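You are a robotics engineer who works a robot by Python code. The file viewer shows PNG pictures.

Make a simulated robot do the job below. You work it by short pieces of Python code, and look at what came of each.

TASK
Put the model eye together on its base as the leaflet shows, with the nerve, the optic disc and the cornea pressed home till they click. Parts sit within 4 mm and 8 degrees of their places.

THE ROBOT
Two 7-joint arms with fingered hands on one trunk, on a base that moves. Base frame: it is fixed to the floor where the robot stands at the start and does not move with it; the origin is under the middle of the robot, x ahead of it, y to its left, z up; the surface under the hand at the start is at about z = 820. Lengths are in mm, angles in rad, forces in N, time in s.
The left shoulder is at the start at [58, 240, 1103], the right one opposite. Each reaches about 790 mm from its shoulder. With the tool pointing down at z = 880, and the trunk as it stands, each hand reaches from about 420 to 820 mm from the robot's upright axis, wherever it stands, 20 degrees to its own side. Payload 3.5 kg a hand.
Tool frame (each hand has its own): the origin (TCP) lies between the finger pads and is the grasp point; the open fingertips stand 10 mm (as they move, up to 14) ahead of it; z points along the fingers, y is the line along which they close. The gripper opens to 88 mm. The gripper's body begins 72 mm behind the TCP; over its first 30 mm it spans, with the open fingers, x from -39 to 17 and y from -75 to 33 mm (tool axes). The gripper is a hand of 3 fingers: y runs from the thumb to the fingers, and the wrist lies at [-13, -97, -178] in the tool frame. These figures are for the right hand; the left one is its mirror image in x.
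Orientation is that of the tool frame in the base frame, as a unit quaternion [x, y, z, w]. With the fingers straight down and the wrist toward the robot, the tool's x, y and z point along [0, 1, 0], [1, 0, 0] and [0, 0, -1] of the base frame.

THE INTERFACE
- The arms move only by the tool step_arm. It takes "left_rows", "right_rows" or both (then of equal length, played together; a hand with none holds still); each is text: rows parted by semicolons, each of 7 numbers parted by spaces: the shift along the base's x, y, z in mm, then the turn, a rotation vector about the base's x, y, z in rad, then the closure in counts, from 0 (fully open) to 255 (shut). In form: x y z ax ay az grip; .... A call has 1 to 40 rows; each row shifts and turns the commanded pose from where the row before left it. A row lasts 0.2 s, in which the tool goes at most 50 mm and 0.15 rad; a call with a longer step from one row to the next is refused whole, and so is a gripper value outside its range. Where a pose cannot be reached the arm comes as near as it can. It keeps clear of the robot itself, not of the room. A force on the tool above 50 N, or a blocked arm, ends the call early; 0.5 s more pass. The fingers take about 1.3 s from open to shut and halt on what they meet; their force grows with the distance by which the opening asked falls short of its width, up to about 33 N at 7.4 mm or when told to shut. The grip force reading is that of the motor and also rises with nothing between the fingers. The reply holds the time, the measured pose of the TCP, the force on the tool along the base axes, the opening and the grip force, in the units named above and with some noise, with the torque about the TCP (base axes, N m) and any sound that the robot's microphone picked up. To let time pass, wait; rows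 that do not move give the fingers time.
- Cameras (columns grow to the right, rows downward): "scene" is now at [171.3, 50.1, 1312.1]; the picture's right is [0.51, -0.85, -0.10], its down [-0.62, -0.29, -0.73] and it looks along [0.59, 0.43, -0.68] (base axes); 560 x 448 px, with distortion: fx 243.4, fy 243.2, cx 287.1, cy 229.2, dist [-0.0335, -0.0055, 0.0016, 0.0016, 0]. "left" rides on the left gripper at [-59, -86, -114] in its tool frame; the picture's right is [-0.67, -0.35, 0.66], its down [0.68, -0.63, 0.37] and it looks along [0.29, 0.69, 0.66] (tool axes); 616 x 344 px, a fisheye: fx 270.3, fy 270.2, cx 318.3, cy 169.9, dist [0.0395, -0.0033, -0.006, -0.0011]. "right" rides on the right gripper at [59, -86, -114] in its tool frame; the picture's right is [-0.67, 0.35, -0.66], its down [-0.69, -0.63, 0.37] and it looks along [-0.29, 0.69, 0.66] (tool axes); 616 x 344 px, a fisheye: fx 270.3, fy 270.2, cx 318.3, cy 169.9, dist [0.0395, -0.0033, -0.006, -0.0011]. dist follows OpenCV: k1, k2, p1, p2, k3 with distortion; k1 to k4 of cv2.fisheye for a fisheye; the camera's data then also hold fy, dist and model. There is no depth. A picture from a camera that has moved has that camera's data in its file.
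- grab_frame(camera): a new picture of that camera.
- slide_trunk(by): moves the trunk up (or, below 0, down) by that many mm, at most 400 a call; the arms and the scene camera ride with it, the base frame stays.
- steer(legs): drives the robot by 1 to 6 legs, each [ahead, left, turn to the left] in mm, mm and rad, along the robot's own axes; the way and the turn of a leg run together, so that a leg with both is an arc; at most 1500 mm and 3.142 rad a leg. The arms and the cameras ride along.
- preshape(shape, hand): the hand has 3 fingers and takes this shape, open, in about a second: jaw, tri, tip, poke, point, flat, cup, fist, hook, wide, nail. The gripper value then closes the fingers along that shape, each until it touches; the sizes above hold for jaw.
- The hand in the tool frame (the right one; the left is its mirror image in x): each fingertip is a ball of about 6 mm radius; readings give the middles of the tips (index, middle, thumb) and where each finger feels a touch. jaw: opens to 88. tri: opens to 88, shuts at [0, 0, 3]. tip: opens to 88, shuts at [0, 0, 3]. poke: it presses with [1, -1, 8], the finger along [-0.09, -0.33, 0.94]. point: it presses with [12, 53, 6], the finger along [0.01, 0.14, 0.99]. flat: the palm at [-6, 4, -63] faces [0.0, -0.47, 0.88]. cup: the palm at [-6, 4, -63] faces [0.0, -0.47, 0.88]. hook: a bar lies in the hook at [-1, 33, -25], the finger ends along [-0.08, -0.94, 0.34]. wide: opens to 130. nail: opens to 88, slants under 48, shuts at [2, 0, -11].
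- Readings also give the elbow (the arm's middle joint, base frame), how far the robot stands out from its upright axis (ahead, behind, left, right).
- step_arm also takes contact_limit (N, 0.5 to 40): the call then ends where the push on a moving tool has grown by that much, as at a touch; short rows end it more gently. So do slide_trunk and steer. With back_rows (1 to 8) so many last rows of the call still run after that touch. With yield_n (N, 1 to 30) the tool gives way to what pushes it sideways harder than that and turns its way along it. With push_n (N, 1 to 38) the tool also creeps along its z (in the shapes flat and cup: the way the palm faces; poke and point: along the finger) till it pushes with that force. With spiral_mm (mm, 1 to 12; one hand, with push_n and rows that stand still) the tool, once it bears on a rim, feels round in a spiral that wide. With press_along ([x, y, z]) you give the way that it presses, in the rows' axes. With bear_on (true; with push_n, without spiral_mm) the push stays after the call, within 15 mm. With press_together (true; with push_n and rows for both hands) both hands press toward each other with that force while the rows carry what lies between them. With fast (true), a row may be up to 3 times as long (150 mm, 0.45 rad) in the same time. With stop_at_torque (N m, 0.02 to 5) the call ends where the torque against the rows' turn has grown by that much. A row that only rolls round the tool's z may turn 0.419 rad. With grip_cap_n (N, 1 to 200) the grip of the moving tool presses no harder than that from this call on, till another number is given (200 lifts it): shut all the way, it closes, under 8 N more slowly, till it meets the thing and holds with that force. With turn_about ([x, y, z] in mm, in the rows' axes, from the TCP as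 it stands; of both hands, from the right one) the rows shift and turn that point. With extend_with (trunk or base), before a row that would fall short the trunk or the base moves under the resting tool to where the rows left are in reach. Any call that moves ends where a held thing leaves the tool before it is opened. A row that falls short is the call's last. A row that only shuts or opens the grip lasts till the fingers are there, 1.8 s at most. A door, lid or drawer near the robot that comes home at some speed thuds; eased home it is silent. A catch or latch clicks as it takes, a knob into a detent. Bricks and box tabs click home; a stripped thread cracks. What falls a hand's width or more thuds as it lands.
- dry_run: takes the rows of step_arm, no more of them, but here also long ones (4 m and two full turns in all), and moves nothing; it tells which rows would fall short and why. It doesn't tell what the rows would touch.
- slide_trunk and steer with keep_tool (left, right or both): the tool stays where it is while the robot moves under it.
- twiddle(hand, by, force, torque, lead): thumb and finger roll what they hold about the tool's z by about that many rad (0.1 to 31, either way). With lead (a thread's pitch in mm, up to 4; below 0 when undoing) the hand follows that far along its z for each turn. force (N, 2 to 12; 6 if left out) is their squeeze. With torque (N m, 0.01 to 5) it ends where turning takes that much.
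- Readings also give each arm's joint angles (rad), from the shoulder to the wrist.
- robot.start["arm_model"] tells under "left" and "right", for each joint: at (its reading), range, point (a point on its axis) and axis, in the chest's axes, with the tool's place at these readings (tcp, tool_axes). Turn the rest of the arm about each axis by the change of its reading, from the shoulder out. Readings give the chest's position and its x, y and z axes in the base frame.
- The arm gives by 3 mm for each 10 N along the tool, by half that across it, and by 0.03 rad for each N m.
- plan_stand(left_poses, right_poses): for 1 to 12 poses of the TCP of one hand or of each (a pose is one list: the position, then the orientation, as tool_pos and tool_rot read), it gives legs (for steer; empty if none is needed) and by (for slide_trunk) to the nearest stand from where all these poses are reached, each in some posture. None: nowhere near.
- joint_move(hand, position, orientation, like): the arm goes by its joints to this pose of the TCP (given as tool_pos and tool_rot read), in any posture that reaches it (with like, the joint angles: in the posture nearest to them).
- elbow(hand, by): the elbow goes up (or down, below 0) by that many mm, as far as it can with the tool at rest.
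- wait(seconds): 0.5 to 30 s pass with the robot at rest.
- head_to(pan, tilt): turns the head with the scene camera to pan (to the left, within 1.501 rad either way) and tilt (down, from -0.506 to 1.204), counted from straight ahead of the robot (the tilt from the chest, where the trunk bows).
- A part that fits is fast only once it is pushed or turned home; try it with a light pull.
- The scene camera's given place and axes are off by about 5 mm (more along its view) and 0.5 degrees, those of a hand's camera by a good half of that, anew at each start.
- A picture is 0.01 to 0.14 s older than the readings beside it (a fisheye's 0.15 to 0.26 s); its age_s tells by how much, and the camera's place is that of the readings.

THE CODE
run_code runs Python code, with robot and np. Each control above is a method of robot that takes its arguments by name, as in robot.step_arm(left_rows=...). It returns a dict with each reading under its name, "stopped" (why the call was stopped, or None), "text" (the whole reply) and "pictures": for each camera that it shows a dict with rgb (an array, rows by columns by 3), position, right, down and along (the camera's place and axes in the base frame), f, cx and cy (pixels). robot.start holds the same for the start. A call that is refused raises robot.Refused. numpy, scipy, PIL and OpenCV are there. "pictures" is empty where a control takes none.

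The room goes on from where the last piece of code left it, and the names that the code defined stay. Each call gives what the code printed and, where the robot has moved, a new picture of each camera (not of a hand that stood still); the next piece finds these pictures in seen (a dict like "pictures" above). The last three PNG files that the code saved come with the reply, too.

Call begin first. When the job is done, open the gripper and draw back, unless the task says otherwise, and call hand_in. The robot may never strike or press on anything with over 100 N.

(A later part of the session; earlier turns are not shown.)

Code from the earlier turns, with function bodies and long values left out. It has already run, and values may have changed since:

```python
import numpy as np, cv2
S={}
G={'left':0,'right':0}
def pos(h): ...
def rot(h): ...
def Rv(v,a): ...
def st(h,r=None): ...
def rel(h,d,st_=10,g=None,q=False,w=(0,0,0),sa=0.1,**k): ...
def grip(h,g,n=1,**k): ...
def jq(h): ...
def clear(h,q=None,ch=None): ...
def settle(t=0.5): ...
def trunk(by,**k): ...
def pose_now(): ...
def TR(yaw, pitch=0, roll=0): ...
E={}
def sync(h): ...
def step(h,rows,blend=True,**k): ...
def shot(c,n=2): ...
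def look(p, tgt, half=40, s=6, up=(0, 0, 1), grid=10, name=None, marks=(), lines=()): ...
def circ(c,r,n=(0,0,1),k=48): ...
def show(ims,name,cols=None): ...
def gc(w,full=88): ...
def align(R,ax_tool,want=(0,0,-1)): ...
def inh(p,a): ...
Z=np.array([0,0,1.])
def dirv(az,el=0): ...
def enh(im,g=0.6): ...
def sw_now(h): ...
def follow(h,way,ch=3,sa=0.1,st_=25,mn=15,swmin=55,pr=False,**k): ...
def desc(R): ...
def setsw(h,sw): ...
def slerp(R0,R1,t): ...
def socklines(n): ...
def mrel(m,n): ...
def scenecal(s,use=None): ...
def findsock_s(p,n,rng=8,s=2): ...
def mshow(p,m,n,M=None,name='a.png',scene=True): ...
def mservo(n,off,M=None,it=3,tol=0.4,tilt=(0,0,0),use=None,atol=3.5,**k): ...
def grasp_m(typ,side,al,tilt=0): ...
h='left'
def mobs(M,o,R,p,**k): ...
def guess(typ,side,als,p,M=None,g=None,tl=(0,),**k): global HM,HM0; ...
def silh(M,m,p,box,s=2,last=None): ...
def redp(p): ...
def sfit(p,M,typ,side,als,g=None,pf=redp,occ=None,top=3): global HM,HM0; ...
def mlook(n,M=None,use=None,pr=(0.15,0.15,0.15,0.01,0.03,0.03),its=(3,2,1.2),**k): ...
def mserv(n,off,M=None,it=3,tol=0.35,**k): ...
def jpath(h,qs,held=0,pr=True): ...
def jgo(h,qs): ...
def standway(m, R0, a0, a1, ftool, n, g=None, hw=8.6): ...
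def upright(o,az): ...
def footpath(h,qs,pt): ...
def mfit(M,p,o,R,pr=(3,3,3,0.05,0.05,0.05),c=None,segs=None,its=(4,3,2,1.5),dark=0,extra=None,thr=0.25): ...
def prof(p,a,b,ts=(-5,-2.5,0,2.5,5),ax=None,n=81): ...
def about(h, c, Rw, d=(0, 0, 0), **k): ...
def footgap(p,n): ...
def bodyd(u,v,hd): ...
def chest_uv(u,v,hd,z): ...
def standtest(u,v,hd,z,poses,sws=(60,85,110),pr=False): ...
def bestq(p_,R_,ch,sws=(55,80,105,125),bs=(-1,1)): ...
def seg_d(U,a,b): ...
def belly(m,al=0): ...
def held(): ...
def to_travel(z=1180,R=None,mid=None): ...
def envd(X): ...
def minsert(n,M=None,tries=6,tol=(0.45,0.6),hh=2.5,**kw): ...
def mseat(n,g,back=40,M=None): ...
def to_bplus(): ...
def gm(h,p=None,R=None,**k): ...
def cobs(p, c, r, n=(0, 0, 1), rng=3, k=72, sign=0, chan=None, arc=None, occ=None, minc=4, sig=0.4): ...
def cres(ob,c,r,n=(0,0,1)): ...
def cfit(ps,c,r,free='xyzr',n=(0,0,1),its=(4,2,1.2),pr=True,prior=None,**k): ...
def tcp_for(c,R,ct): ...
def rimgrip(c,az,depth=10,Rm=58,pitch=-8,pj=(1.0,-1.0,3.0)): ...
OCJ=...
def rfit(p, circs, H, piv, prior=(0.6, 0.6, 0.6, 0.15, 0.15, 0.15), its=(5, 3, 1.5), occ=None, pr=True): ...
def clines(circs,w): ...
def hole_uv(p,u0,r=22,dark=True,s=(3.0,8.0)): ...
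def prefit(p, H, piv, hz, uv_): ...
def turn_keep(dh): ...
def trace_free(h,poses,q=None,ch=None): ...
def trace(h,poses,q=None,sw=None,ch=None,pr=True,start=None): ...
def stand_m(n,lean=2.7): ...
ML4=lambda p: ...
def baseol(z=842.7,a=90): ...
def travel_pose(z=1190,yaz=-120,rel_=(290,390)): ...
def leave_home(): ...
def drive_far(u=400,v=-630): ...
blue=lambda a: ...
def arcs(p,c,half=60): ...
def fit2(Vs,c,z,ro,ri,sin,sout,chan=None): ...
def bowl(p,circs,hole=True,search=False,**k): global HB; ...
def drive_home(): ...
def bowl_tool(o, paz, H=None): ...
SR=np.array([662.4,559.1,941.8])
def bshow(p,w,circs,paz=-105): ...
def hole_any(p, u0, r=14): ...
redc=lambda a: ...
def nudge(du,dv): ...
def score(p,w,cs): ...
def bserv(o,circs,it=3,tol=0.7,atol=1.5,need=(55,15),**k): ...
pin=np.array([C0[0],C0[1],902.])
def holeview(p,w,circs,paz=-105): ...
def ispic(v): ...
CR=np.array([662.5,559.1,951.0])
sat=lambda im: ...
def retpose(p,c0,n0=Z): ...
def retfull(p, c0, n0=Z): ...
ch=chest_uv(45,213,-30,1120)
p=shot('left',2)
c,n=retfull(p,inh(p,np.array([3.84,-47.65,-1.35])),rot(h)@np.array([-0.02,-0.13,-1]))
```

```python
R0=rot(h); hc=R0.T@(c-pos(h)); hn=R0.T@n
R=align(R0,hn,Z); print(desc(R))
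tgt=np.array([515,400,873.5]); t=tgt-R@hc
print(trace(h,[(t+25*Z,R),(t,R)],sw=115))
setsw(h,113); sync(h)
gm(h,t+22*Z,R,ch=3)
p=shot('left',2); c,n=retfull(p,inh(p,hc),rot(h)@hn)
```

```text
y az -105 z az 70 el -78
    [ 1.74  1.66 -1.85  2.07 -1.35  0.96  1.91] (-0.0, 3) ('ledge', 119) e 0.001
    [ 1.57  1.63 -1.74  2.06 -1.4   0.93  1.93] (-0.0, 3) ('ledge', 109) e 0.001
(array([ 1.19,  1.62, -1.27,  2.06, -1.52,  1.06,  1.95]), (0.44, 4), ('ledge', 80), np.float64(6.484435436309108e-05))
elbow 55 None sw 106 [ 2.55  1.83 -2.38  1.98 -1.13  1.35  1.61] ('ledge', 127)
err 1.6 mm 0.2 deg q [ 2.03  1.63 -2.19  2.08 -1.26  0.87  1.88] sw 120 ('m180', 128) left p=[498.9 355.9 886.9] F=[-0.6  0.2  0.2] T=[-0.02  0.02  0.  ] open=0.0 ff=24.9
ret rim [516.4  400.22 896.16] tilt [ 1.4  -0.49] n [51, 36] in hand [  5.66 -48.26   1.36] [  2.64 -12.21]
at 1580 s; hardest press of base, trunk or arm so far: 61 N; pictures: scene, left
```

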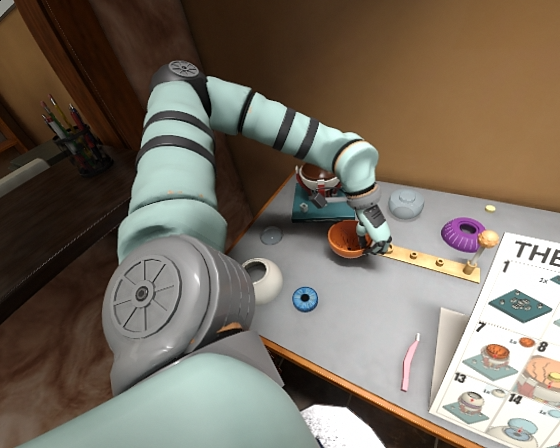

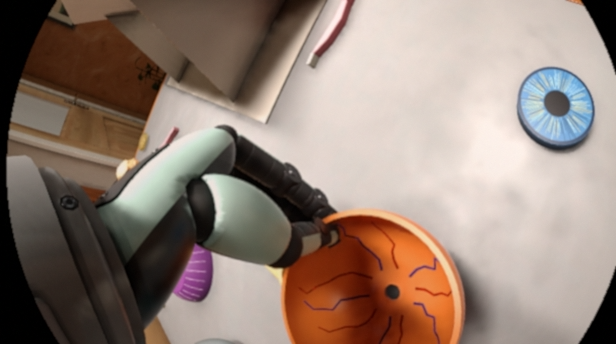

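```python
IR=[p]
rel(h,(0,0,-16),st_=4,contact_limit=4); rel(h,(0,0,-7),st_=1.5,contact_limit=3.5)
grip(h,gc(12),2); grip(h,gc(22),2,grip_cap_n=200)
rel(h,-E[h][1][:,2]*30,st_=8)
R=TR(-92,0); gm(h,[515,400,905],R,g=gc(52)); grip(h,gc(52),2)
p=shot('left',2); c,n=retfull(p,[516,400,873.5]); RC=c.copy()
show([look(p,c,70,4,up=dirv(-88),lines=[circ(c,50,n),circ(c,46.5,n),circ(c-47.5*n,4.9,n)])],'a.png')
print(trace(h,[([516,400,1015],R),([662.7,559.3,1015],R),([662.7,559.3,942],R)]))
```

```text
left p=[498.6 355.5 871.9] F=[-0.5  0.  -0.7] T=[0.   0.04 0.02] open=0.0 ff=25.4
left p=[498.2 356.8 865. ] F=[-0.1 -0.3  0.9] T=[-0.03  0.01 -0.01] open=0.0 ff=24.7
left p=[498.2 357.  864.8] F=[-0.2  0.5  0.6] T=[0.   0.02 0.  ] open=10.9 ff=0.0
left p=[498.3 357.  864.8] F=[-0.2  0.1 -0.1] T=[-0.02 -0.02  0.02] open=20.5 ff=0.1
left p=[497.2 350.2 893.2] F=[-0.5  0.  -0.2] T=[ 0.    0.   -0.03] open=20.5 ff=0.1
err 0.7 mm 0.1 deg q [ 1.94  1.86 -2.13  1.99 -0.97  0.89  1.64] sw 117 ('m180', 77) left p=[514.4 399.9 904.6] F=[ 0.7 -0.3  0.3] T=[-0.02 -0.01  0.03] open=52.1 ff=0.0
left p=[514.3 399.9 904.7] F=[-0.5  0.3  0.5] T=[ 0.02  0.   -0.01] open=52.1 ff=0.0
ret rim [517.22 402.48 873.53] tilt [ 0.23 -0.21] n [81, 36] in hand [ 2.76 -2.84 31.17] [0.35 0.31]
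    [ 3.26  1.73 -3.27  1.9  -0.86  1.12  1.59] (-0.7, 3) ('m180', 113) e 0.002
    [ 1.73  1.54 -1.85  0.76 -1.1   1.97  0.76] (-0.7, 3) ('bwall', 78) e 0.002
    [ 1.42  1.52 -1.6   0.81 -1.06  1.8   0.8 ] (-0.7, 3) ('eye', 58) e 0.002
(array([ 1.66,  1.5 , -2.05,  0.8 , -0.8 ,  1.75,  0.72]), (0.46, 3), ('eye', 58), np.float64(0.0018281885098882782))
at 1589 s; hardest press of base, trunk or arm so far: 61 N; pictures: scene, left, a.png
```

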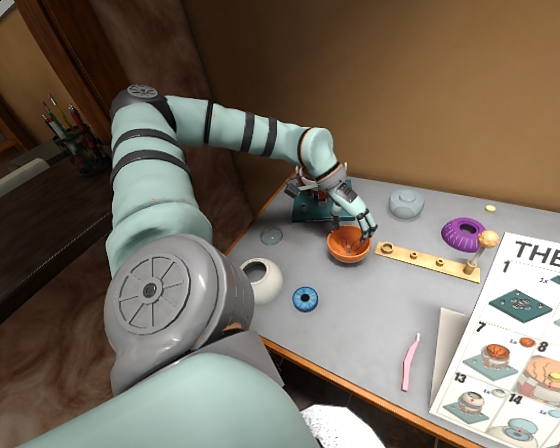

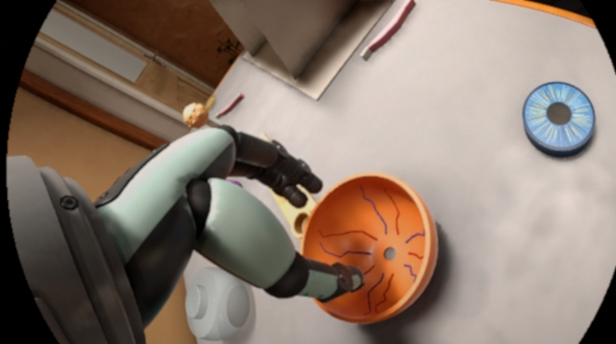

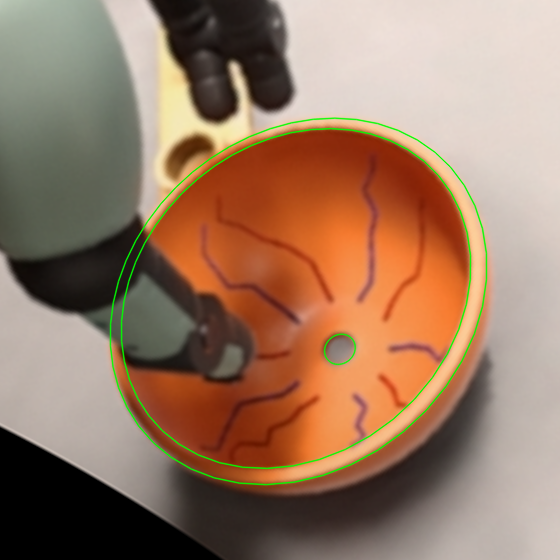

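```python
print(trace(h,[([517,402,868],R),([530,410,1012],R),([662.7,559.3,1012],R),([662.7,559.3,942],R)],sw=105))
setsw(h,106); sync(h)
t=np.array([*RC[:2],873.5])-8.5*Z-R@np.array([2.0,0,3.0]); gm(h,t+15*Z,R); settle(); d=t-pos(h); rel(h,d,st_=3,contact_limit=4)
for w_ in (62,68,74):
    grip(h,gc(w_),2); print(S['left_touch'],S['left_fingertips'])
rel(h,(0,0,10),st_=4); settle(4); print(S['left_touch'],S['left_fingertips'])
p=shot('left',2); c,n=retfull(p,RC+7*Z)
settle(4); p=shot('left',2); c,n=retfull(p,c,n); print(S['left_touch'],S['left_fingertips'])
```

```text
[ 0.38  1.67 -0.48  1.92 -1.24  1.03  1.75] (0.6, 4) ('ledge', 27) e 0.000
    [ 0.48  1.9  -0.3   1.85 -1.07  1.33  1.68] (0.6, 4) ('ledge', 27) e 0.002
    [ 1.51  1.55 -1.44  0.76 -1.32  2.02  0.81] (0.6, 4) ('ledge', 27) e 0.002
    [ 1.22  1.51 -1.21  0.81 -1.28  1.87  0.84] (0.6, 4) ('ledge', 27) e 0.002
(array([ 1.22,  1.51, -1.21,  0.81, -1.28,  1.87,  0.84]), (0.6, 4), ('ledge', 27), np.float64(0.001971647789405546))
elbow -51 None sw 107 [ 0.35  1.78 -0.39  1.96 -1.15  1.04  1.76] ('ledge', 49)
err 1.3 mm 0.1 deg q [ 0.34  1.74 -0.42  1.95 -1.19  1.02  1.75] sw 107 ('ledge', 39) left p=[514.9 403.  884.2] F=[-0.9  0.1  0.1] T=[-0.02 -0.01  0.02] open=52.1 ff=0.1
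left p=[515.5 404.  868.2] F=[ 0.6 -0.5  0.3] T=[ 0.01 -0.01  0.02] open=52.1 ff=0.1
left p=[514.4 404.1 869.2] F=[ 0.1 -0.5  2.2] T=[-0.07  0.03 -0.01] open=63.2 ff=0.1
[None, [7.4, 49.2, -1.6], [-2.0, -44.3, -0.2]] [[-4.9, 37.6, 3.8], [8.7, 36.9, 2.9], [0.4, -37.1, 3.8]]
left p=[515.2 402.9 869.5] F=[-0.1 -1.2  2.8] T=[-0.07 -0.03  0.03] open=67.7 ff=0.1
[None, [9.7, 47.3, -0.9], [-2.5, -45.5, 2.8]] [[-5.4, 40.0, 4.0], [8.5, 38.3, 2.9], [0.0, -38.3, 2.4]]
left p=[514.7 401.8 869.9] F=[ 0.4 -0.9  6.3] T=[-0.13 -0.02  0.  ] open=73.2 ff=0.1
[[-8.2, 46.7, 1.9], [8.7, 48.1, 1.0], [-2.8, -45.3, 2.6]] [[-4.9, 40.5, 3.6], [8.8, 40.4, 3.9], [0.8, -38.1, 4.5]]
left p=[515.  401.6 877.5] F=[0.2 0.  0.2] T=[-0.03 -0.03 -0.02] open=70.6 ff=0.1
[[-8.9, 48.4, 5.1], [8.7, 47.9, 5.1], [-3.6, -45.8, 0.7]] [[-5.0, 42.9, 3.9], [8.9, 42.2, 2.9], [-1.2, -39.1, 1.9]]
ret rim [517.53 403.77 879.81] tilt [ 0.19 -1.9 ] n [74, 36] in hand [ 2.36 -2.15 -2.41] [0.26 1.89]
ret rim [517.39 403.24 879.76] tilt [ 0.18 -1.82] n [75, 36] in hand [ 2.24 -1.62 -2.36] [0.25 1.82]
[None, [8.5, 48.4, 5.2], [-2.6, -44.3, 1.5]] [[-6.3, 42.9, 3.2], [8.6, 43.8, 3.2], [-1.1, -37.5, 2.4]]
at 1608 s; hardest press of base, trunk or arm so far: 61 N; pictures: scene, left
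```

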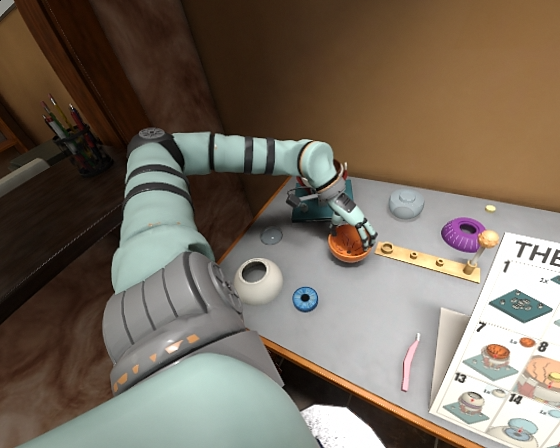

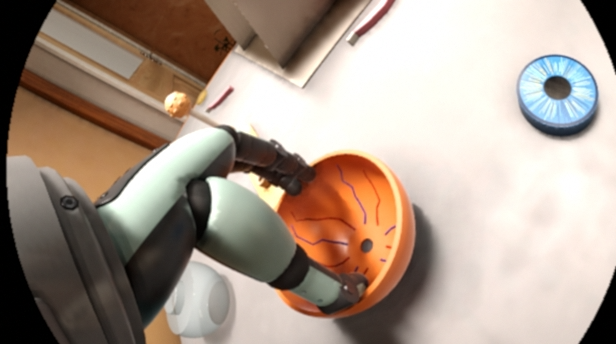

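```python
grip(h,gc(78),2); print(S['left_touch'],S['left_fingertips'])
settle(3); p=shot('left',2); c,n=retfull(p,c,n); print(S['left_touch'],S['left_fingertips'])
r=step(h,[[0,0,15,0,0,0,G[h]],[0,0,-15,0,0,0,G[h]],[12,0,0,0,0,0,G[h]],[-12,0,0,0,0,0,G[h]],[0,12,0,0,0,0,G[h]],[0,-12,0,0,0,0,G[h]]])
settle(3); p=shot('left',2); c,n=retfull(p,c,n); print(S['left_touch'],S['left_fingertips'])
```

```text
left p=[515.1 401.7 877.3] F=[ 0.1  0.4 -1.1] T=[ 0.02  0.03 -0.01] open=72.0 ff=0.1
[[-9.8, 49.8, 3.8], [7.8, 51.2, 4.7], [-3.9, -43.1, 2.3]] [[-5.5, 45.2, 3.0], [8.6, 44.9, 3.3], [-0.7, -36.1, 2.9]]
ret rim [517.69 400.98 879.23] tilt [-0.09 -1.31] n [77, 36] in hand [ 2.61  0.63 -1.93] [-0.05  1.31]
[[-9.1, 50.3, 8.0], [8.2, 50.5, 3.8], [-3.1, -42.3, 2.9]] [[-4.3, 44.7, 3.7], [8.6, 44.9, 3.3], [-0.7, -36.1, 2.9]]
ret rim [517.48 401.7  878.79] tilt [ 0.36 -1.63] n [72, 36] in hand [ 2.62  1.21 -2.09] [0.41 1.62]
[None, [8.1, 50.8, 3.8], [-3.0, -43.9, 2.8]] [[-4.7, 42.0, 4.0], [8.6, 44.9, 3.3], [-0.7, -36.1, 2.9]]
at 1618 s; hardest press of base, trunk or arm so far: 61 N; pictures: scene, left
```

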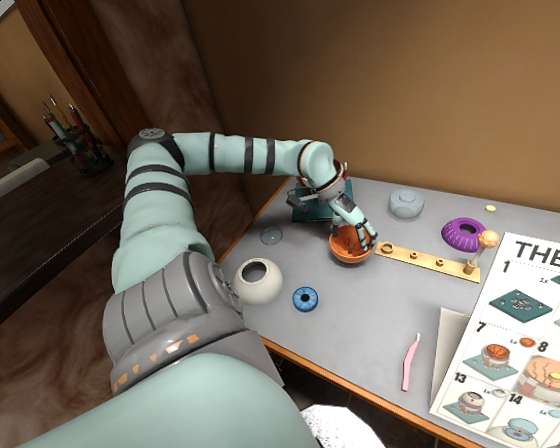

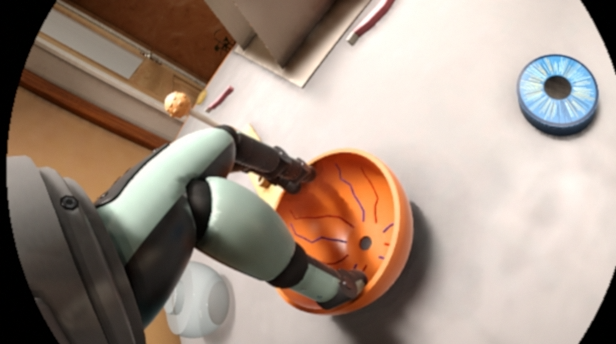

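```python
R=E[h][1]; hc=rot(h).T@(c-pos(h)); hn=rot(h).T@n; R=align(R,hn,Z)
T=lambda z: np.array([662.6,559.2,z])-R@hc
a0=pos(h)
follow(h,[(a0+np.array([5,5,60]),R),(np.array([545,430,1012]),R),(np.array([610,500,1014]),R),(T(1012),R)],ch=4,st_=20)
print(S['left_touch'],S['left_fingertips'],jq(h))
p=shot('left',2); c,n=retfull(p,inh(p,hc),rot(h)@hn)
show([look(p,c,70,4,up=dirv(-88),lines=[circ(c,50,n),circ(c,46.5,n),circ(c-47.5*n,4.9,n),circ(CR,53.7)])],'a.png')
```

```text
left p=[ 658.6  561.3 1008.7] F=[-1.2  0.1 -0.3] T=[0.05 0.   0.  ] open=79.4 ff=0.0
[None, [8.2, 49.7, 4.9], [-3.2, -44.1, 3.4]] [[-5.4, 43.5, 4.0], [9.5, 47.9, 2.6], [-0.5, -47.0, 0.6]] [ 1.09  1.51 -0.67  0.81 -1.74  2.19  0.84]
ret rim [ 661.43  557.97 1009.15] tilt [-2.75 -2.73] n [32, 14] in hand [ 2.74  3.14 -0.25] [-2.17  4.19]
at 1625 s; hardest press of base, trunk or arm so far: 61 N; pictures: scene, left, a.png
```

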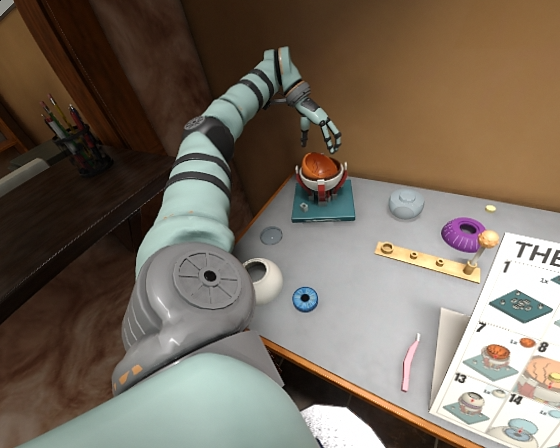

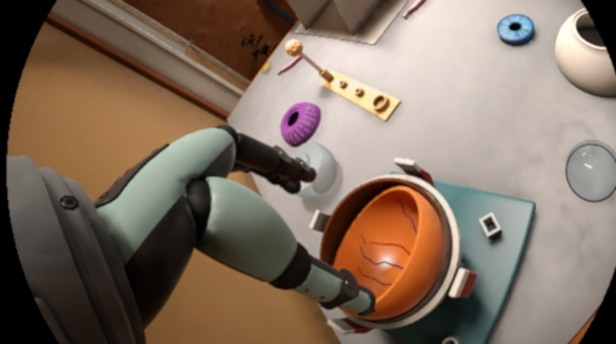

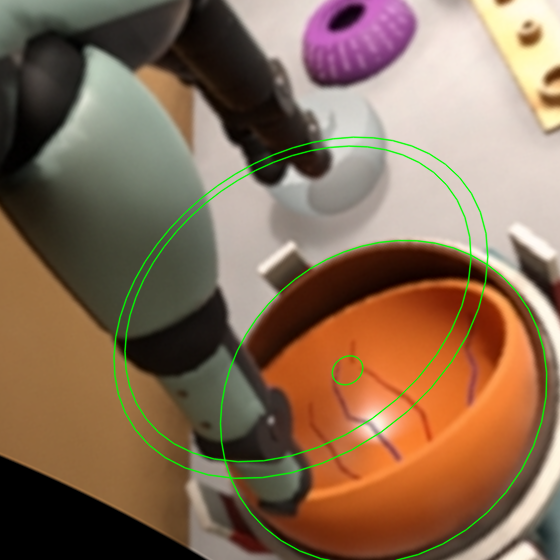

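```python
print(S.get('sound'), [l for l in S['text'].split('\n') if 'heard' in l or 'left the' in l] if 'text' in S else '')
p=shot('left',3); s=scenecal(shot('scene',4),use=['p2','m180','m270'])
L=[circ(CR,53.7),circ(SR,60)]
show([enh(look(p,CR,90,4,up=dirv(-88),lines=L),0.8),enh(look(s,CR-20*Z,90,4,lines=L),0.7)],'a.png')
```

```text
None []
scenecal ['p2'] [-4.28 -1.85] 0.0
at 1626 s; hardest press of base, trunk or arm so far: 61 N; pictures: scene, a.png
```

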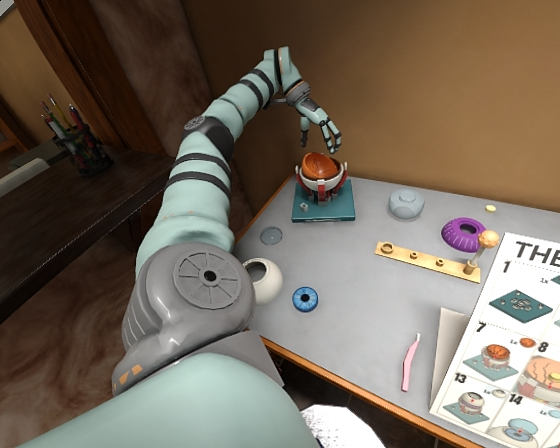

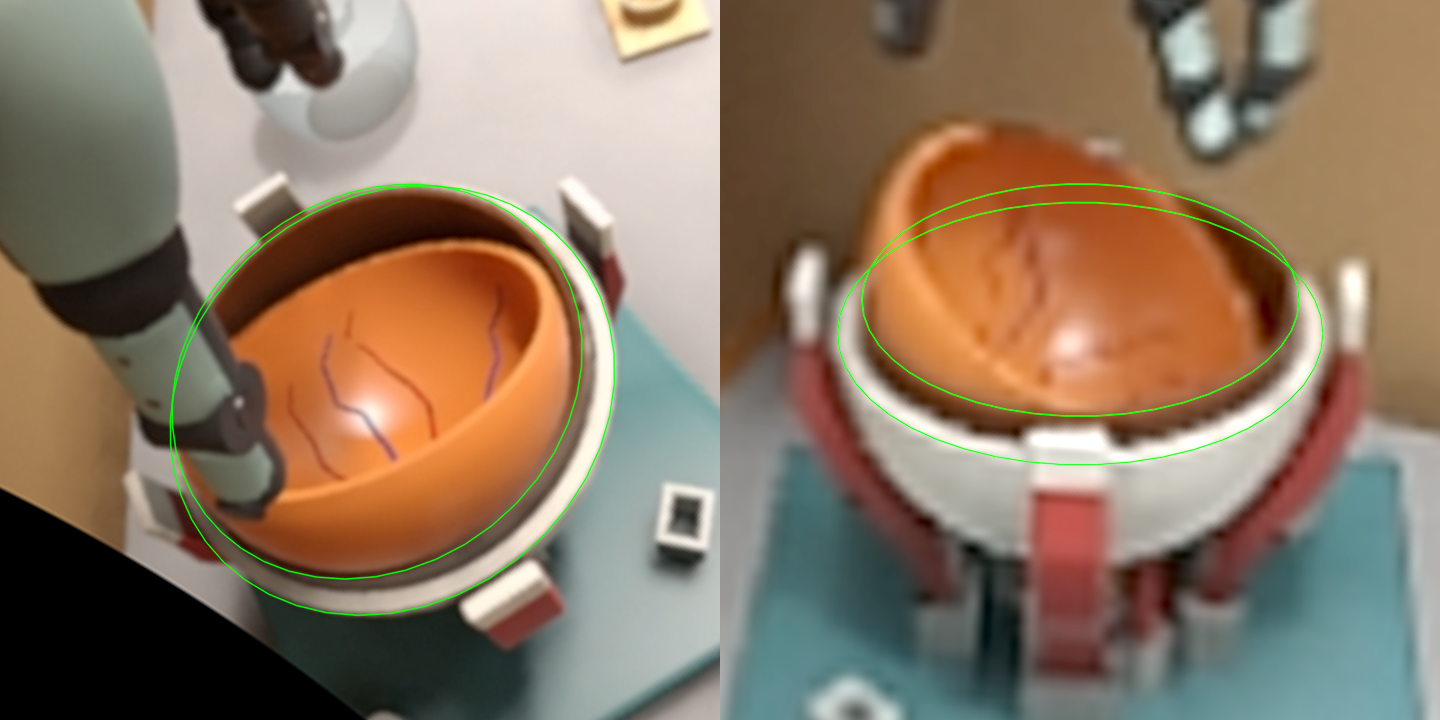

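```python
from scipy.optimize import least_squares
def tiltfit(ps,c,n,rs=((46.5,0),(50,0)),its=(5,3,2,1.3),w0=1.0,zmin=None):
    c=np.array(c,float); n=np.array(n,float)/np.linalg.norm(n)
    for rng in its:
        obs=[(r,cobs(p,c,r,n,rng,k=120,sign=sg,occ=OCJ if p.get('model')=='fisheye' or p['rgb'].shape[0]<400 else None,minc=3)) for p in ps for r,sg in rs]
        def f(x):
            n_=np.array([x[3],x[4],1.]); n_/=np.linalg.norm(n_); sc=x[:3]-4*n_
            return np.concatenate([cres(o,x[:3],r,n_) for r,o in obs if o]+[w0*(sc[:2]-CR[:2])])
        x=least_squares(f,[*c,n[0]/n[2],n[1]/n[2]],loss='soft_l1',f_scale=0.3).x; c=x[:3]; n=np.array([x[3],x[4],1.]); n/=np.linalg.norm(n)
    print('rim',c,'sphere c',c-4*n,'tilt %.1f high az %.0f'%(np.degrees(np.arccos(n[2])),np.degrees(np.arctan2(-n[1],-n[0]))),[len(o) for _,o in obs]); return c,n
ims=[]
for az,tl in ((100,35),(110,40),(120,35)):
    n=-dirv(az)*np.sin(np.radians(tl))+Z*np.cos(np.radians(tl)); c=np.array([*CR[:2],952.5])+4*n
    L=[circ(c,50,n),circ(c,46.5,n)]; ims+=[look(p,CR,70,3.5,up=dirv(-88),lines=L),look(s,CR,70,3.5,lines=L)]
show(ims[0::2]+ims[1::2],'b.png',cols=3)
```

```text
at 1626 s; hardest press of base, trunk or arm so far: 61 N; pictures: b.png
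```

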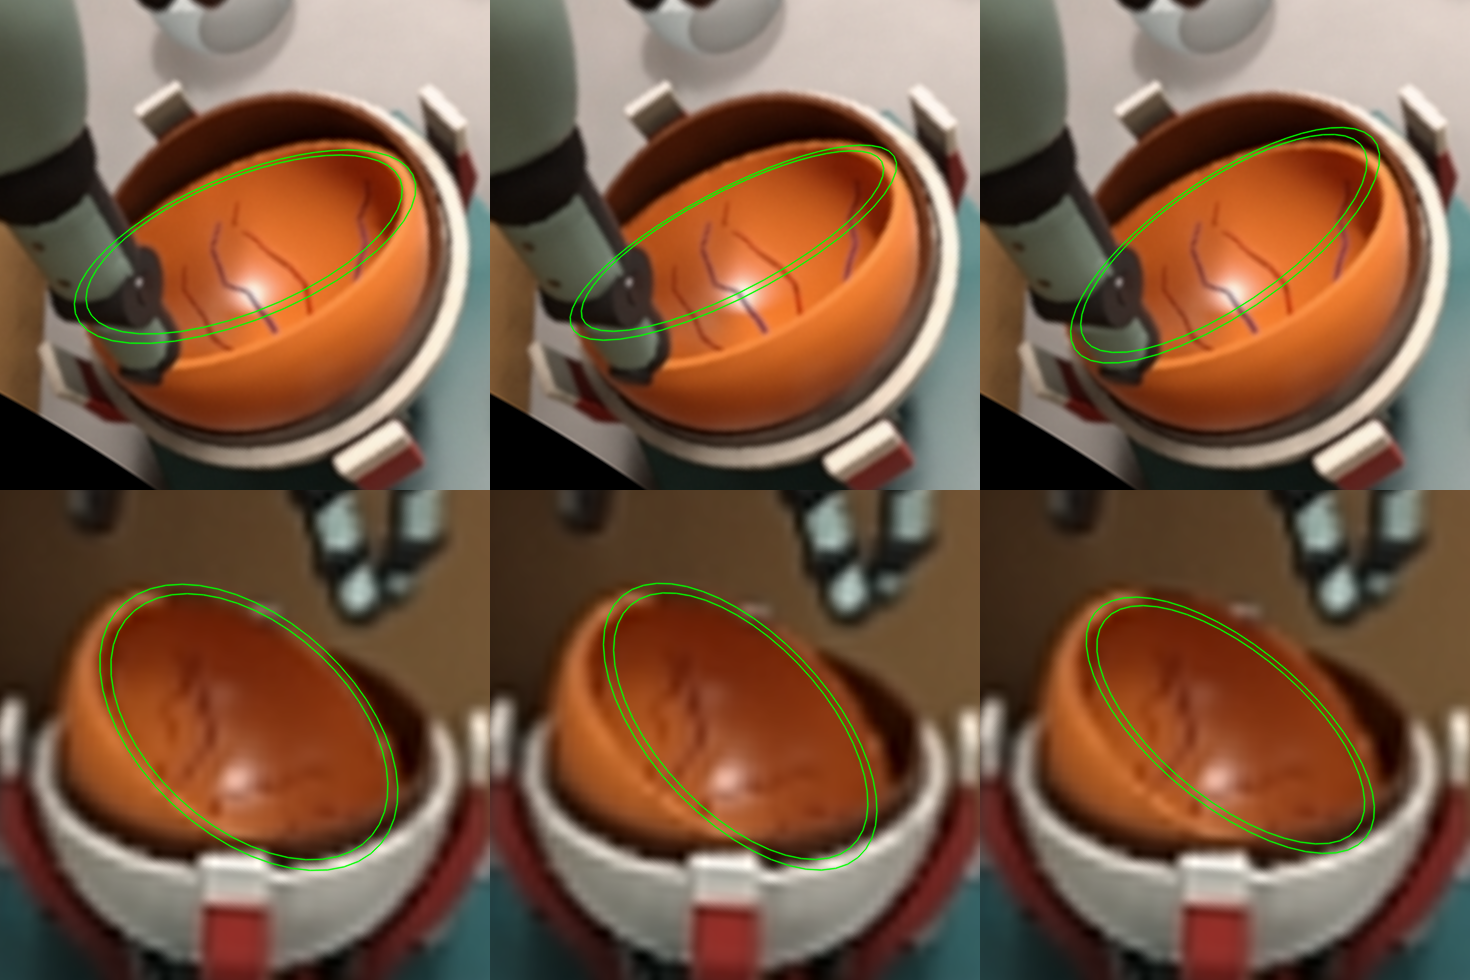

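```python
az,tl=102,28
n=-dirv(az)*np.sin(np.radians(tl))+Z*np.cos(np.radians(tl)); c=np.array([*CR[:2],952.5])+4*n
c,n=tiltfit([p],c,n,rs=((46.5,1),),its=(6,4,3,2,1.3),w0=0.3)
L=[circ(c,50,n),circ(c,46.5,n)]
show([look(p,CR,70,5,up=dirv(-88),lines=L),look(s,CR,70,5,lines=L)],'b.png')
```

```text
rim [663.04 556.94 950.77] sphere c [662.52 558.77 947.26] tilt 28.4 high az 106 [73]
at 1626 s; hardest press of base, trunk or arm so far: 61 N; pictures: b.png
```

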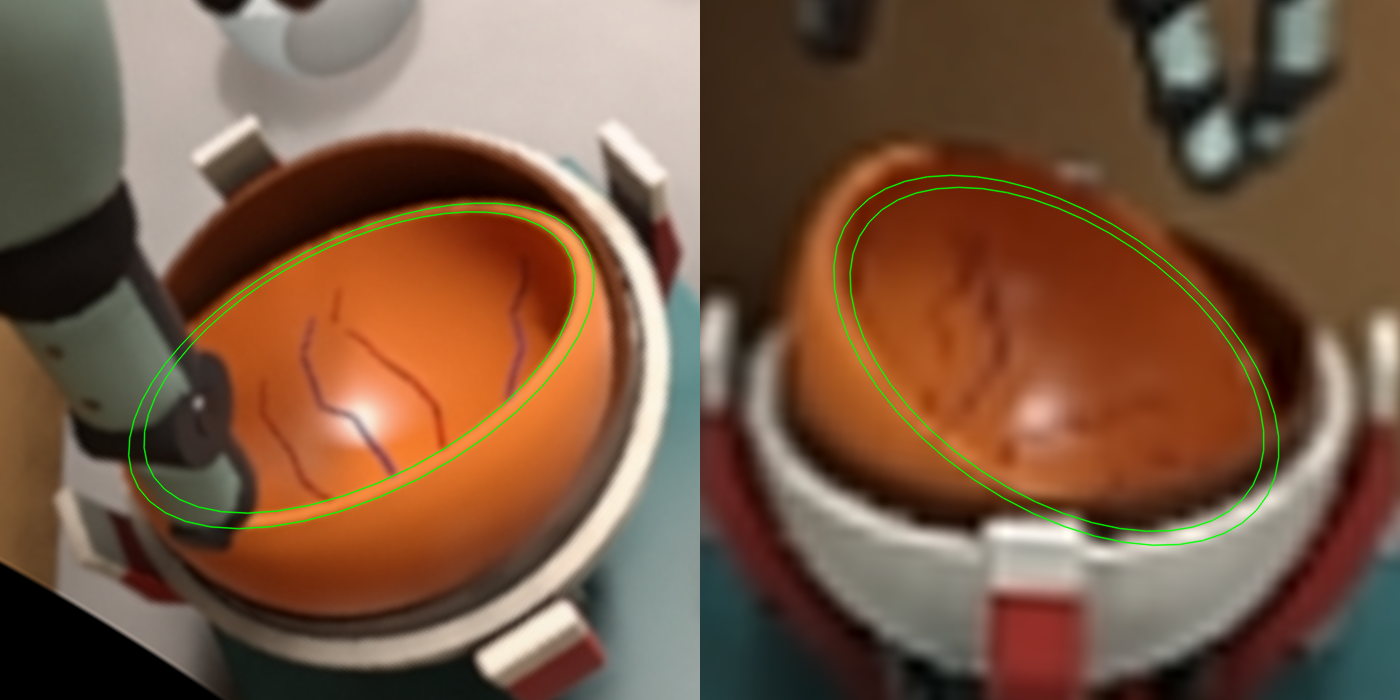

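```python
HA=106; SC=np.array([662.5,559.0,949.0]); pA=p
def arcpose(tl,depth=4.0,ha=HA,sc=SC,pitch=None,r=48.2):
    n=-dirv(ha)*np.sin(np.radians(tl))+Z*np.cos(np.radians(tl)); u=dirv(ha)*np.cos(np.radians(tl))+Z*np.sin(np.radians(tl))
    R=TR(ha-180,-tl if pitch is None else pitch); pt=sc+(4-depth)*n+r*u
    return pt-R@np.array([1.0,-0.5,3.0]),R
t,R=arcpose(28,pitch=-22); t2,R2=arcpose(12,pitch=-10); t3,R3=arcpose(4,depth=-5,pitch=-5)
print(trace(h,[(t-R[:,2]*25,R),(t,R),(t2,R2),(t3,R3)]))
gm(h,t-R[:,2]*25,R,g=gc(26),ch=3); grip(h,gc(26),2)
p=shot('left',3); s=scenecal(shot('scene',3),use=['p2'])
c,n=tiltfit([p,pA],c,n,rs=((46.5,1),),its=(4,3,2,1.3),w0=0.3)
L=[circ(c,50,n),circ(c,46.5,n)]
show([look(p,CR,70,5,up=dirv(-88),lines=L),look(s,CR+20*Z,70,5,lines=L)],'b.png')
```

```text
[ 0.97  1.55 -0.54  1.08 -2.06  2.05  1.36] (0.75, 6) ('ledge', 71) e 0.000
    [ 0.86  1.53 -0.45  1.09 -2.06  2.    1.36] (0.75, 6) ('ledge', 60) e 0.000
    [ 0.68  1.54 -0.31  1.03 -1.82  1.89  1.3 ] (0.75, 6) ('ledge', 43) e 0.001
    [ 0.64  1.54 -0.27  0.99 -1.73  1.88  1.26] (0.75, 6) ('ledge', 39) e 0.001
(array([ 0.64,  1.54, -0.27,  0.99, -1.73,  1.88,  1.26]), (0.75, 6), ('ledge', 39), np.float64(0.0006924640539284835))
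err 0.8 mm 0.4 deg q [ 1.06  1.59 -0.7   1.08 -1.96  1.99  1.38] sw 87 ('ledge', 79) left p=[653.1 589.7 997.8] F=[0.8 0.  0.4] T=[ 0.   -0.01 -0.01] open=27.4 ff=0.0
left p=[654.6 589.8 999.1] F=[-0.5  0.4 -0.2] T=[-0.02  0.04  0.01] open=27.4 ff=0.0
scenecal ['p2'] [-4.27 -1.83] 0.0
rim [663.65 558.98 954.35] sphere c [663.12 560.83 950.85] tilt 28.8 high az 106 [61, 71]
at 1630 s; hardest press of base, trunk or arm so far: 61 N; pictures: scene, left, b.png
```

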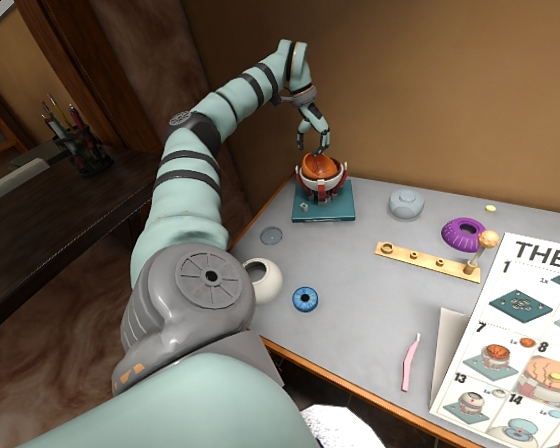

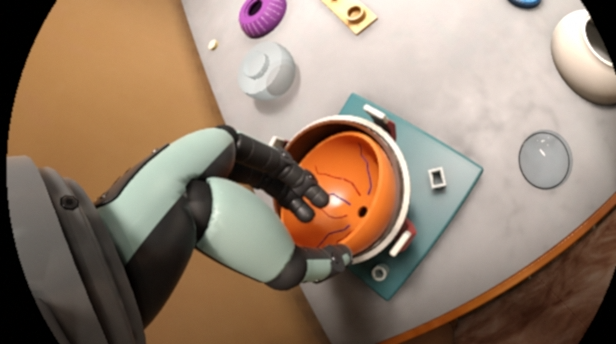

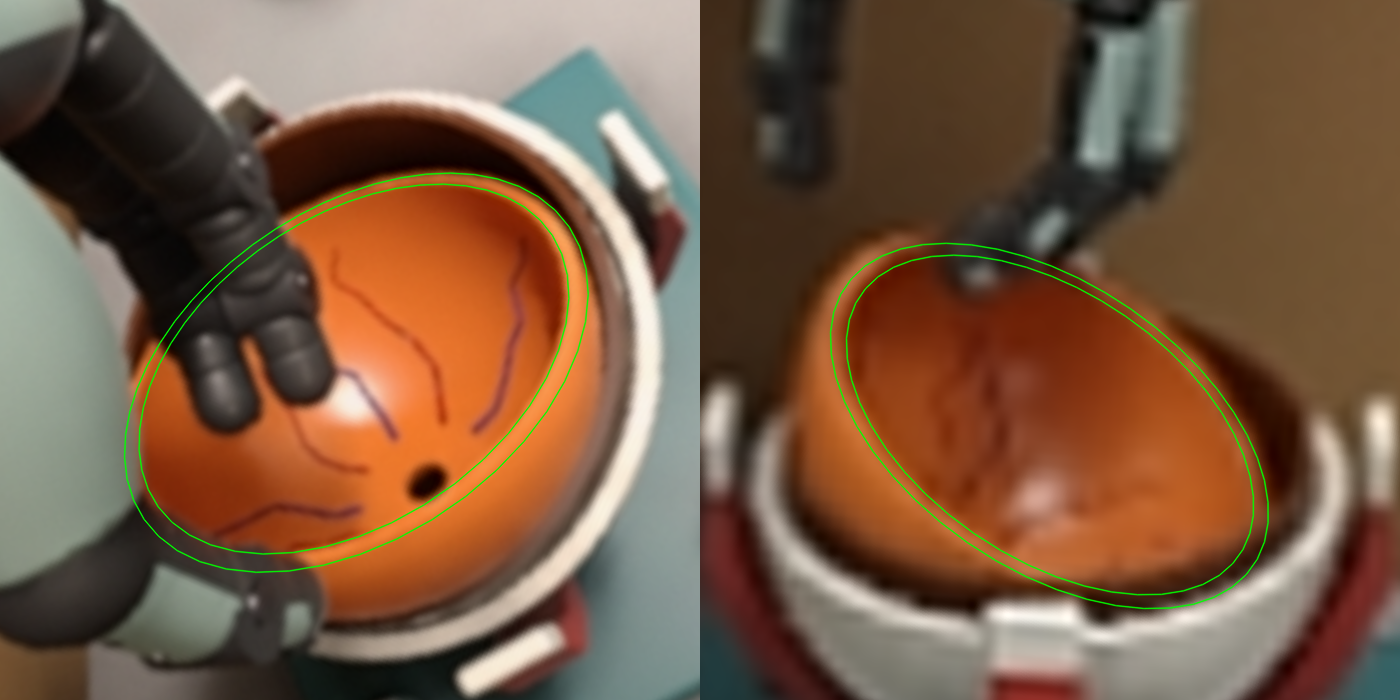

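```python
SC=np.array([663.0,560.3,951.0]); setsw(h,103); sync(h)
t,R=arcpose(28.8,depth=3.5,sc=SC,pitch=-22); gm(h,t-R[:,2]*12,R,g=gc(20)); settle(); rel(h,t-pos(h),st_=3,contact_limit=3.5)
grip(h,gc(10),2,grip_cap_n=6); grip(h,255,3); print(S['left_touch'],S['left_fingertips'])
p=shot('left',2); c,n=tiltfit([p],c,n,rs=((46.5,1),),its=(6,4,3,2,1.3),w0=0.3)
s=shot('scene',2); L=[circ(c,50,n),circ(c,46.5,n)]
show([look(p,CR,70,4,up=dirv(-88),lines=L),look(scenecal(s,use=['p2']),CR+10*Z,70,4,lines=L)],'b.png')
```

```text
elbow 39 None sw 100 [ 1.41  1.67 -1.26  1.1  -1.67  1.81  1.43] ('ledge', 101)
err 0.9 mm 0.3 deg q [ 1.37  1.68 -1.25  1.12 -1.63  1.76  1.44] sw 102 ('ledge', 96) left p=[652.  593.7 988.1] F=[ 0.2 -0.4 -0.9] T=[ 0.01  0.01 -0.02] open=17.3 ff=0.1
left p=[649.7 598.8 977.4] F=[-0.4 -0.5 -0.6] T=[-0.03 -0.01 -0.03] open=19.0 ff=0.1
left p=[649.7 598.6 977.5] F=[ 0.  -0.8  0. ] T=[-0.01 -0.01  0.  ] open=12.6 ff=0.1
left p=[649.7 598.6 977.5] F=[-0.3  0.4  0.6] T=[-0.01  0.01  0.  ] open=1.1 ff=5.5
[[-4.6, -0.1, 2.8], [9.9, 0.6, 2.7], [-1.2, -2.2, 3.2]] [[-4.1, 3.8, 2.9], [9.7, 3.8, 3.7], [0.4, -6.5, 2.4]]
rim [665.   558.5  949.27] sphere c [664.43 560.16 945.68] tilt 26.0 high az 109 [55]
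scenecal ['p2'] [-4.15 -1.81] 0.0
at 1638 s; hardest press of base, trunk or arm so far: 61 N; pictures: scene, left, b.png
```

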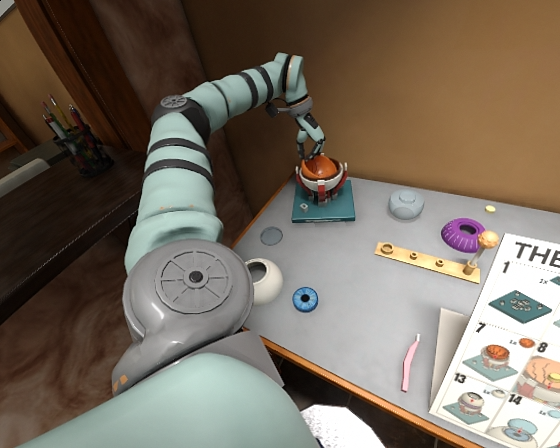

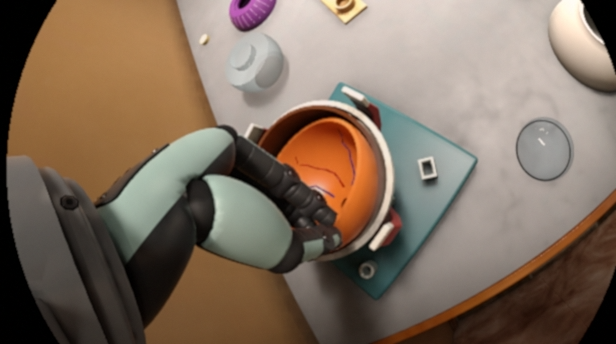

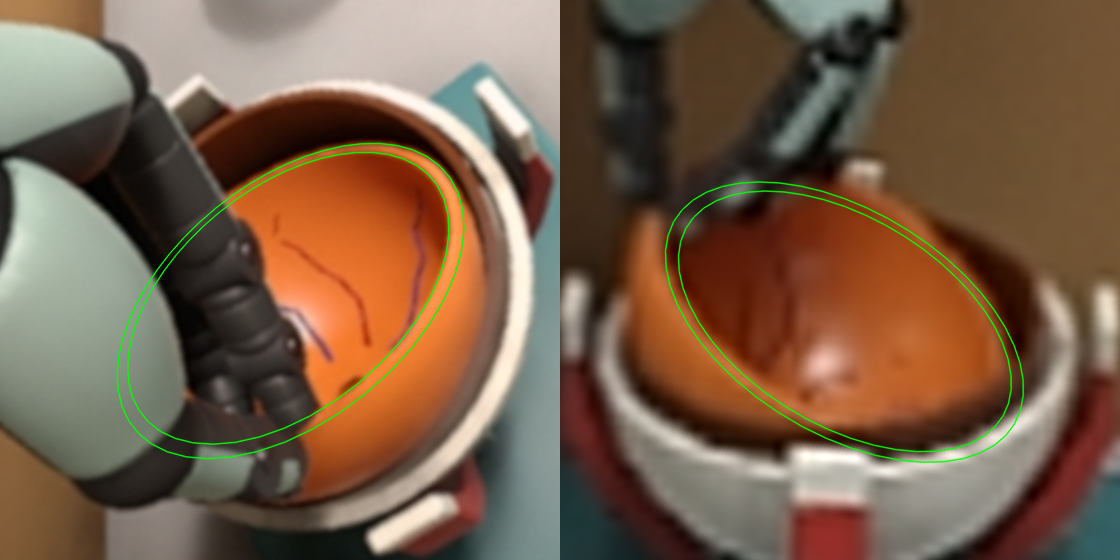

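```python
ax=np.cross(Z,dirv(107))
for i in range(2):
    r=about(h,SC,Rv(ax,6),contact_limit=3.5); st(h,r)
    if r['stopped']: break
n=Rv(ax,12)@n; c=SC+4*n
p=shot('left',2); c,n=tiltfit([p],c,n,rs=((46.5,1),),its=(6,4,3,2,1.3),w0=1)
s=shot('scene',2); L=[circ(c,50,n),circ(c,46.5,n),circ(c-47.5*n,4.9,n),circ(CR,53.7)]
show([look(p,CR,70,4,up=dirv(-88),lines=L),look(scenecal(s,use=['p2']),CR+10*Z,70,4)],'b.png'); print(S['left_touch'])
```

```text
left p=[648.9 600.1 971. ] F=[-0.9 -0.1  1.5] T=[0.02 0.01 0.  ] open=0.6 ff=6.0
left p=[649.5 605.1 967.5] F=[-1.4  0.3 -0.3] T=[-0.02  0.02  0.  ] open=0.6 ff=6.7
rim [666.15 558.64 951.74] sphere c [665.88 559.44 947.83] tilt 12.2 high az 108 [58]
scenecal ['p2'] [-4.1  -1.84] 0.0
[[-4.5, -1.6, 3.7], [10.7, -1.4, 2.9], [0.2, -3.3, 2.8]]
at 1641 s; hardest press of base, trunk or arm so far: 61 N; pictures: scene, left, b.png
```

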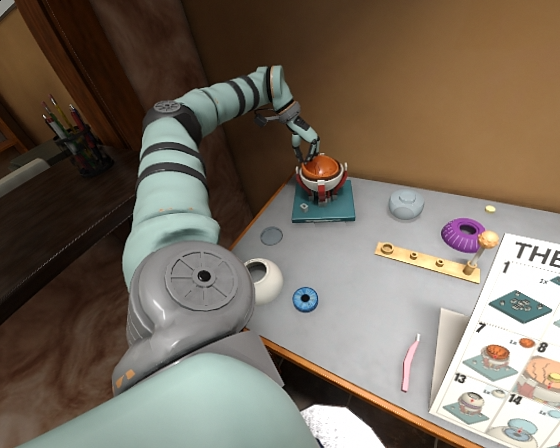

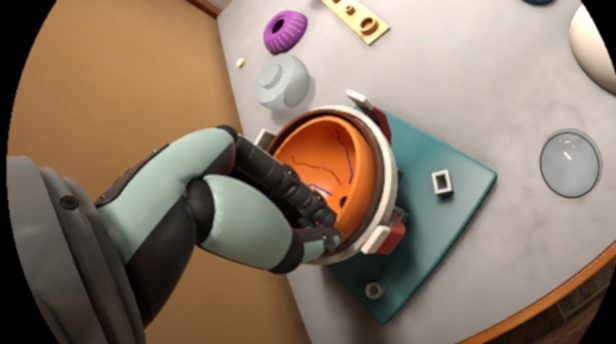

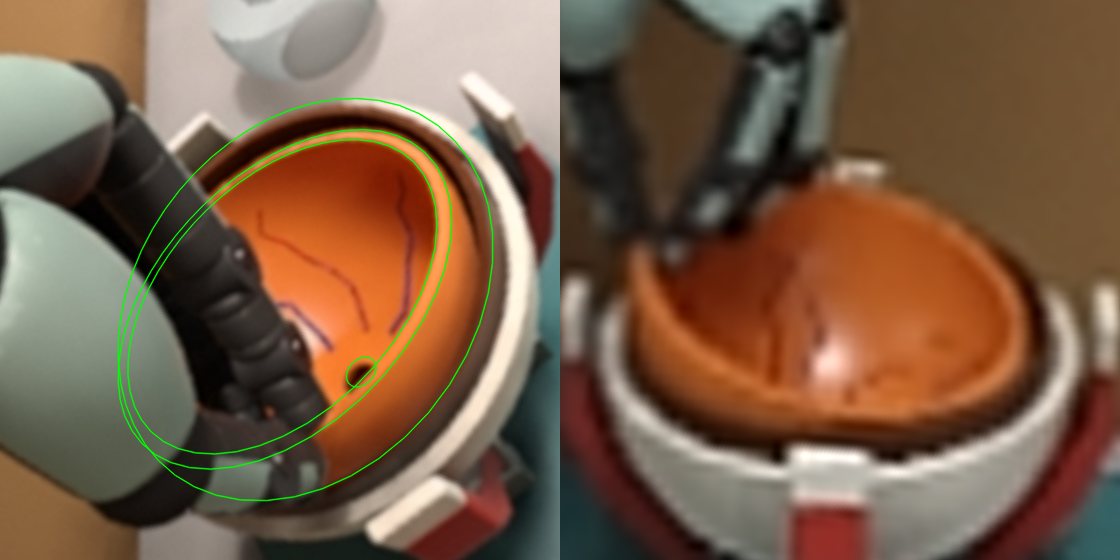

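```python
r=about(h,SC-2*Z,Rv(ax,4),contact_limit=3.5); st(h,r)
grip(h,gc(10),2); grip(h,gc(15),2,grip_cap_n=200)
rel(h,-E[h][1][:,2]*22,st_=8,contact_limit=4)
R=TR(-88,0); gm(h,[662.6,555,985],R,g=gc(30))
p=shot('left',3); n=Rv(ax,4)@n; c,n=tiltfit([p],[662.6,559.2,953],n,rs=((46.5,1),),its=(6,4,3,2,1.3),w0=0.5); c,n=retfull(p,c,n)
cfit([p],SR,60,free='xyz',sign=-1,occ=OCJ,k=120,its=(3,2,1.3))
s=scenecal(shot('scene',3),use=['p2']); L=[circ(c,50,n),circ(c,46.5,n),circ(c-47.5*n,4.9,n),circ(SR,60)]
show([look(p,CR,70,4,up=dirv(-88),lines=L),enh(look(p,pin,14,18,up=dirv(-88),lines=[circ(pin,4.75)]),0.7),look(s,CR,70,4)],'b.png')
```

```text
left p=[647.2 604.9 964. ] F=[ 0.2  0.4 -0.5] T=[ 0.02 -0.03 -0.01] open=0.6 ff=5.8
left p=[647.5 604.9 963.9] F=[-0.9  1.1  0.3] T=[ 0.    0.01 -0.01] open=8.1 ff=0.1
left p=[647.5 604.9 964. ] F=[-1.1 -0.4 -0.9] T=[-0.01 -0.01 -0.02] open=16.1 ff=0.1
left p=[647.8 602.3 986.2] F=[-0.5  0.6  0.9] T=[ 0.01 -0.05  0.  ] open=16.1 ff=0.1
err 2.3 mm 0.4 deg q [ 1.26  1.6  -1.18  0.93 -1.28  1.85  0.99] sw 102 ('ledge', 90) left p=[660.4 555.6 985.3] F=[ 0.  -0.1  0.2] T=[0.02 0.01 0.  ] open=30.5 ff=0.0
rim [662.71 563.47 959.88] sphere c [662.54 564.18 955.95] tilt 10.6 high az 103 [85]
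ret rim [662.68 563.66 959.84] tilt [ 3.3  -9.97] n [82, 24] in hand [ 2.23 -8.54 25.31] [ 3.04 10.42]
cfit c [662.8  559.19 942.49] r 60.00 tilt [0. 0.] n 68 med 0.10
scenecal ['p2'] [-4.14 -1.93] 0.0
at 1649 s; hardest press of base, trunk or arm so far: 61 N; pictures: scene, left, b.png
```

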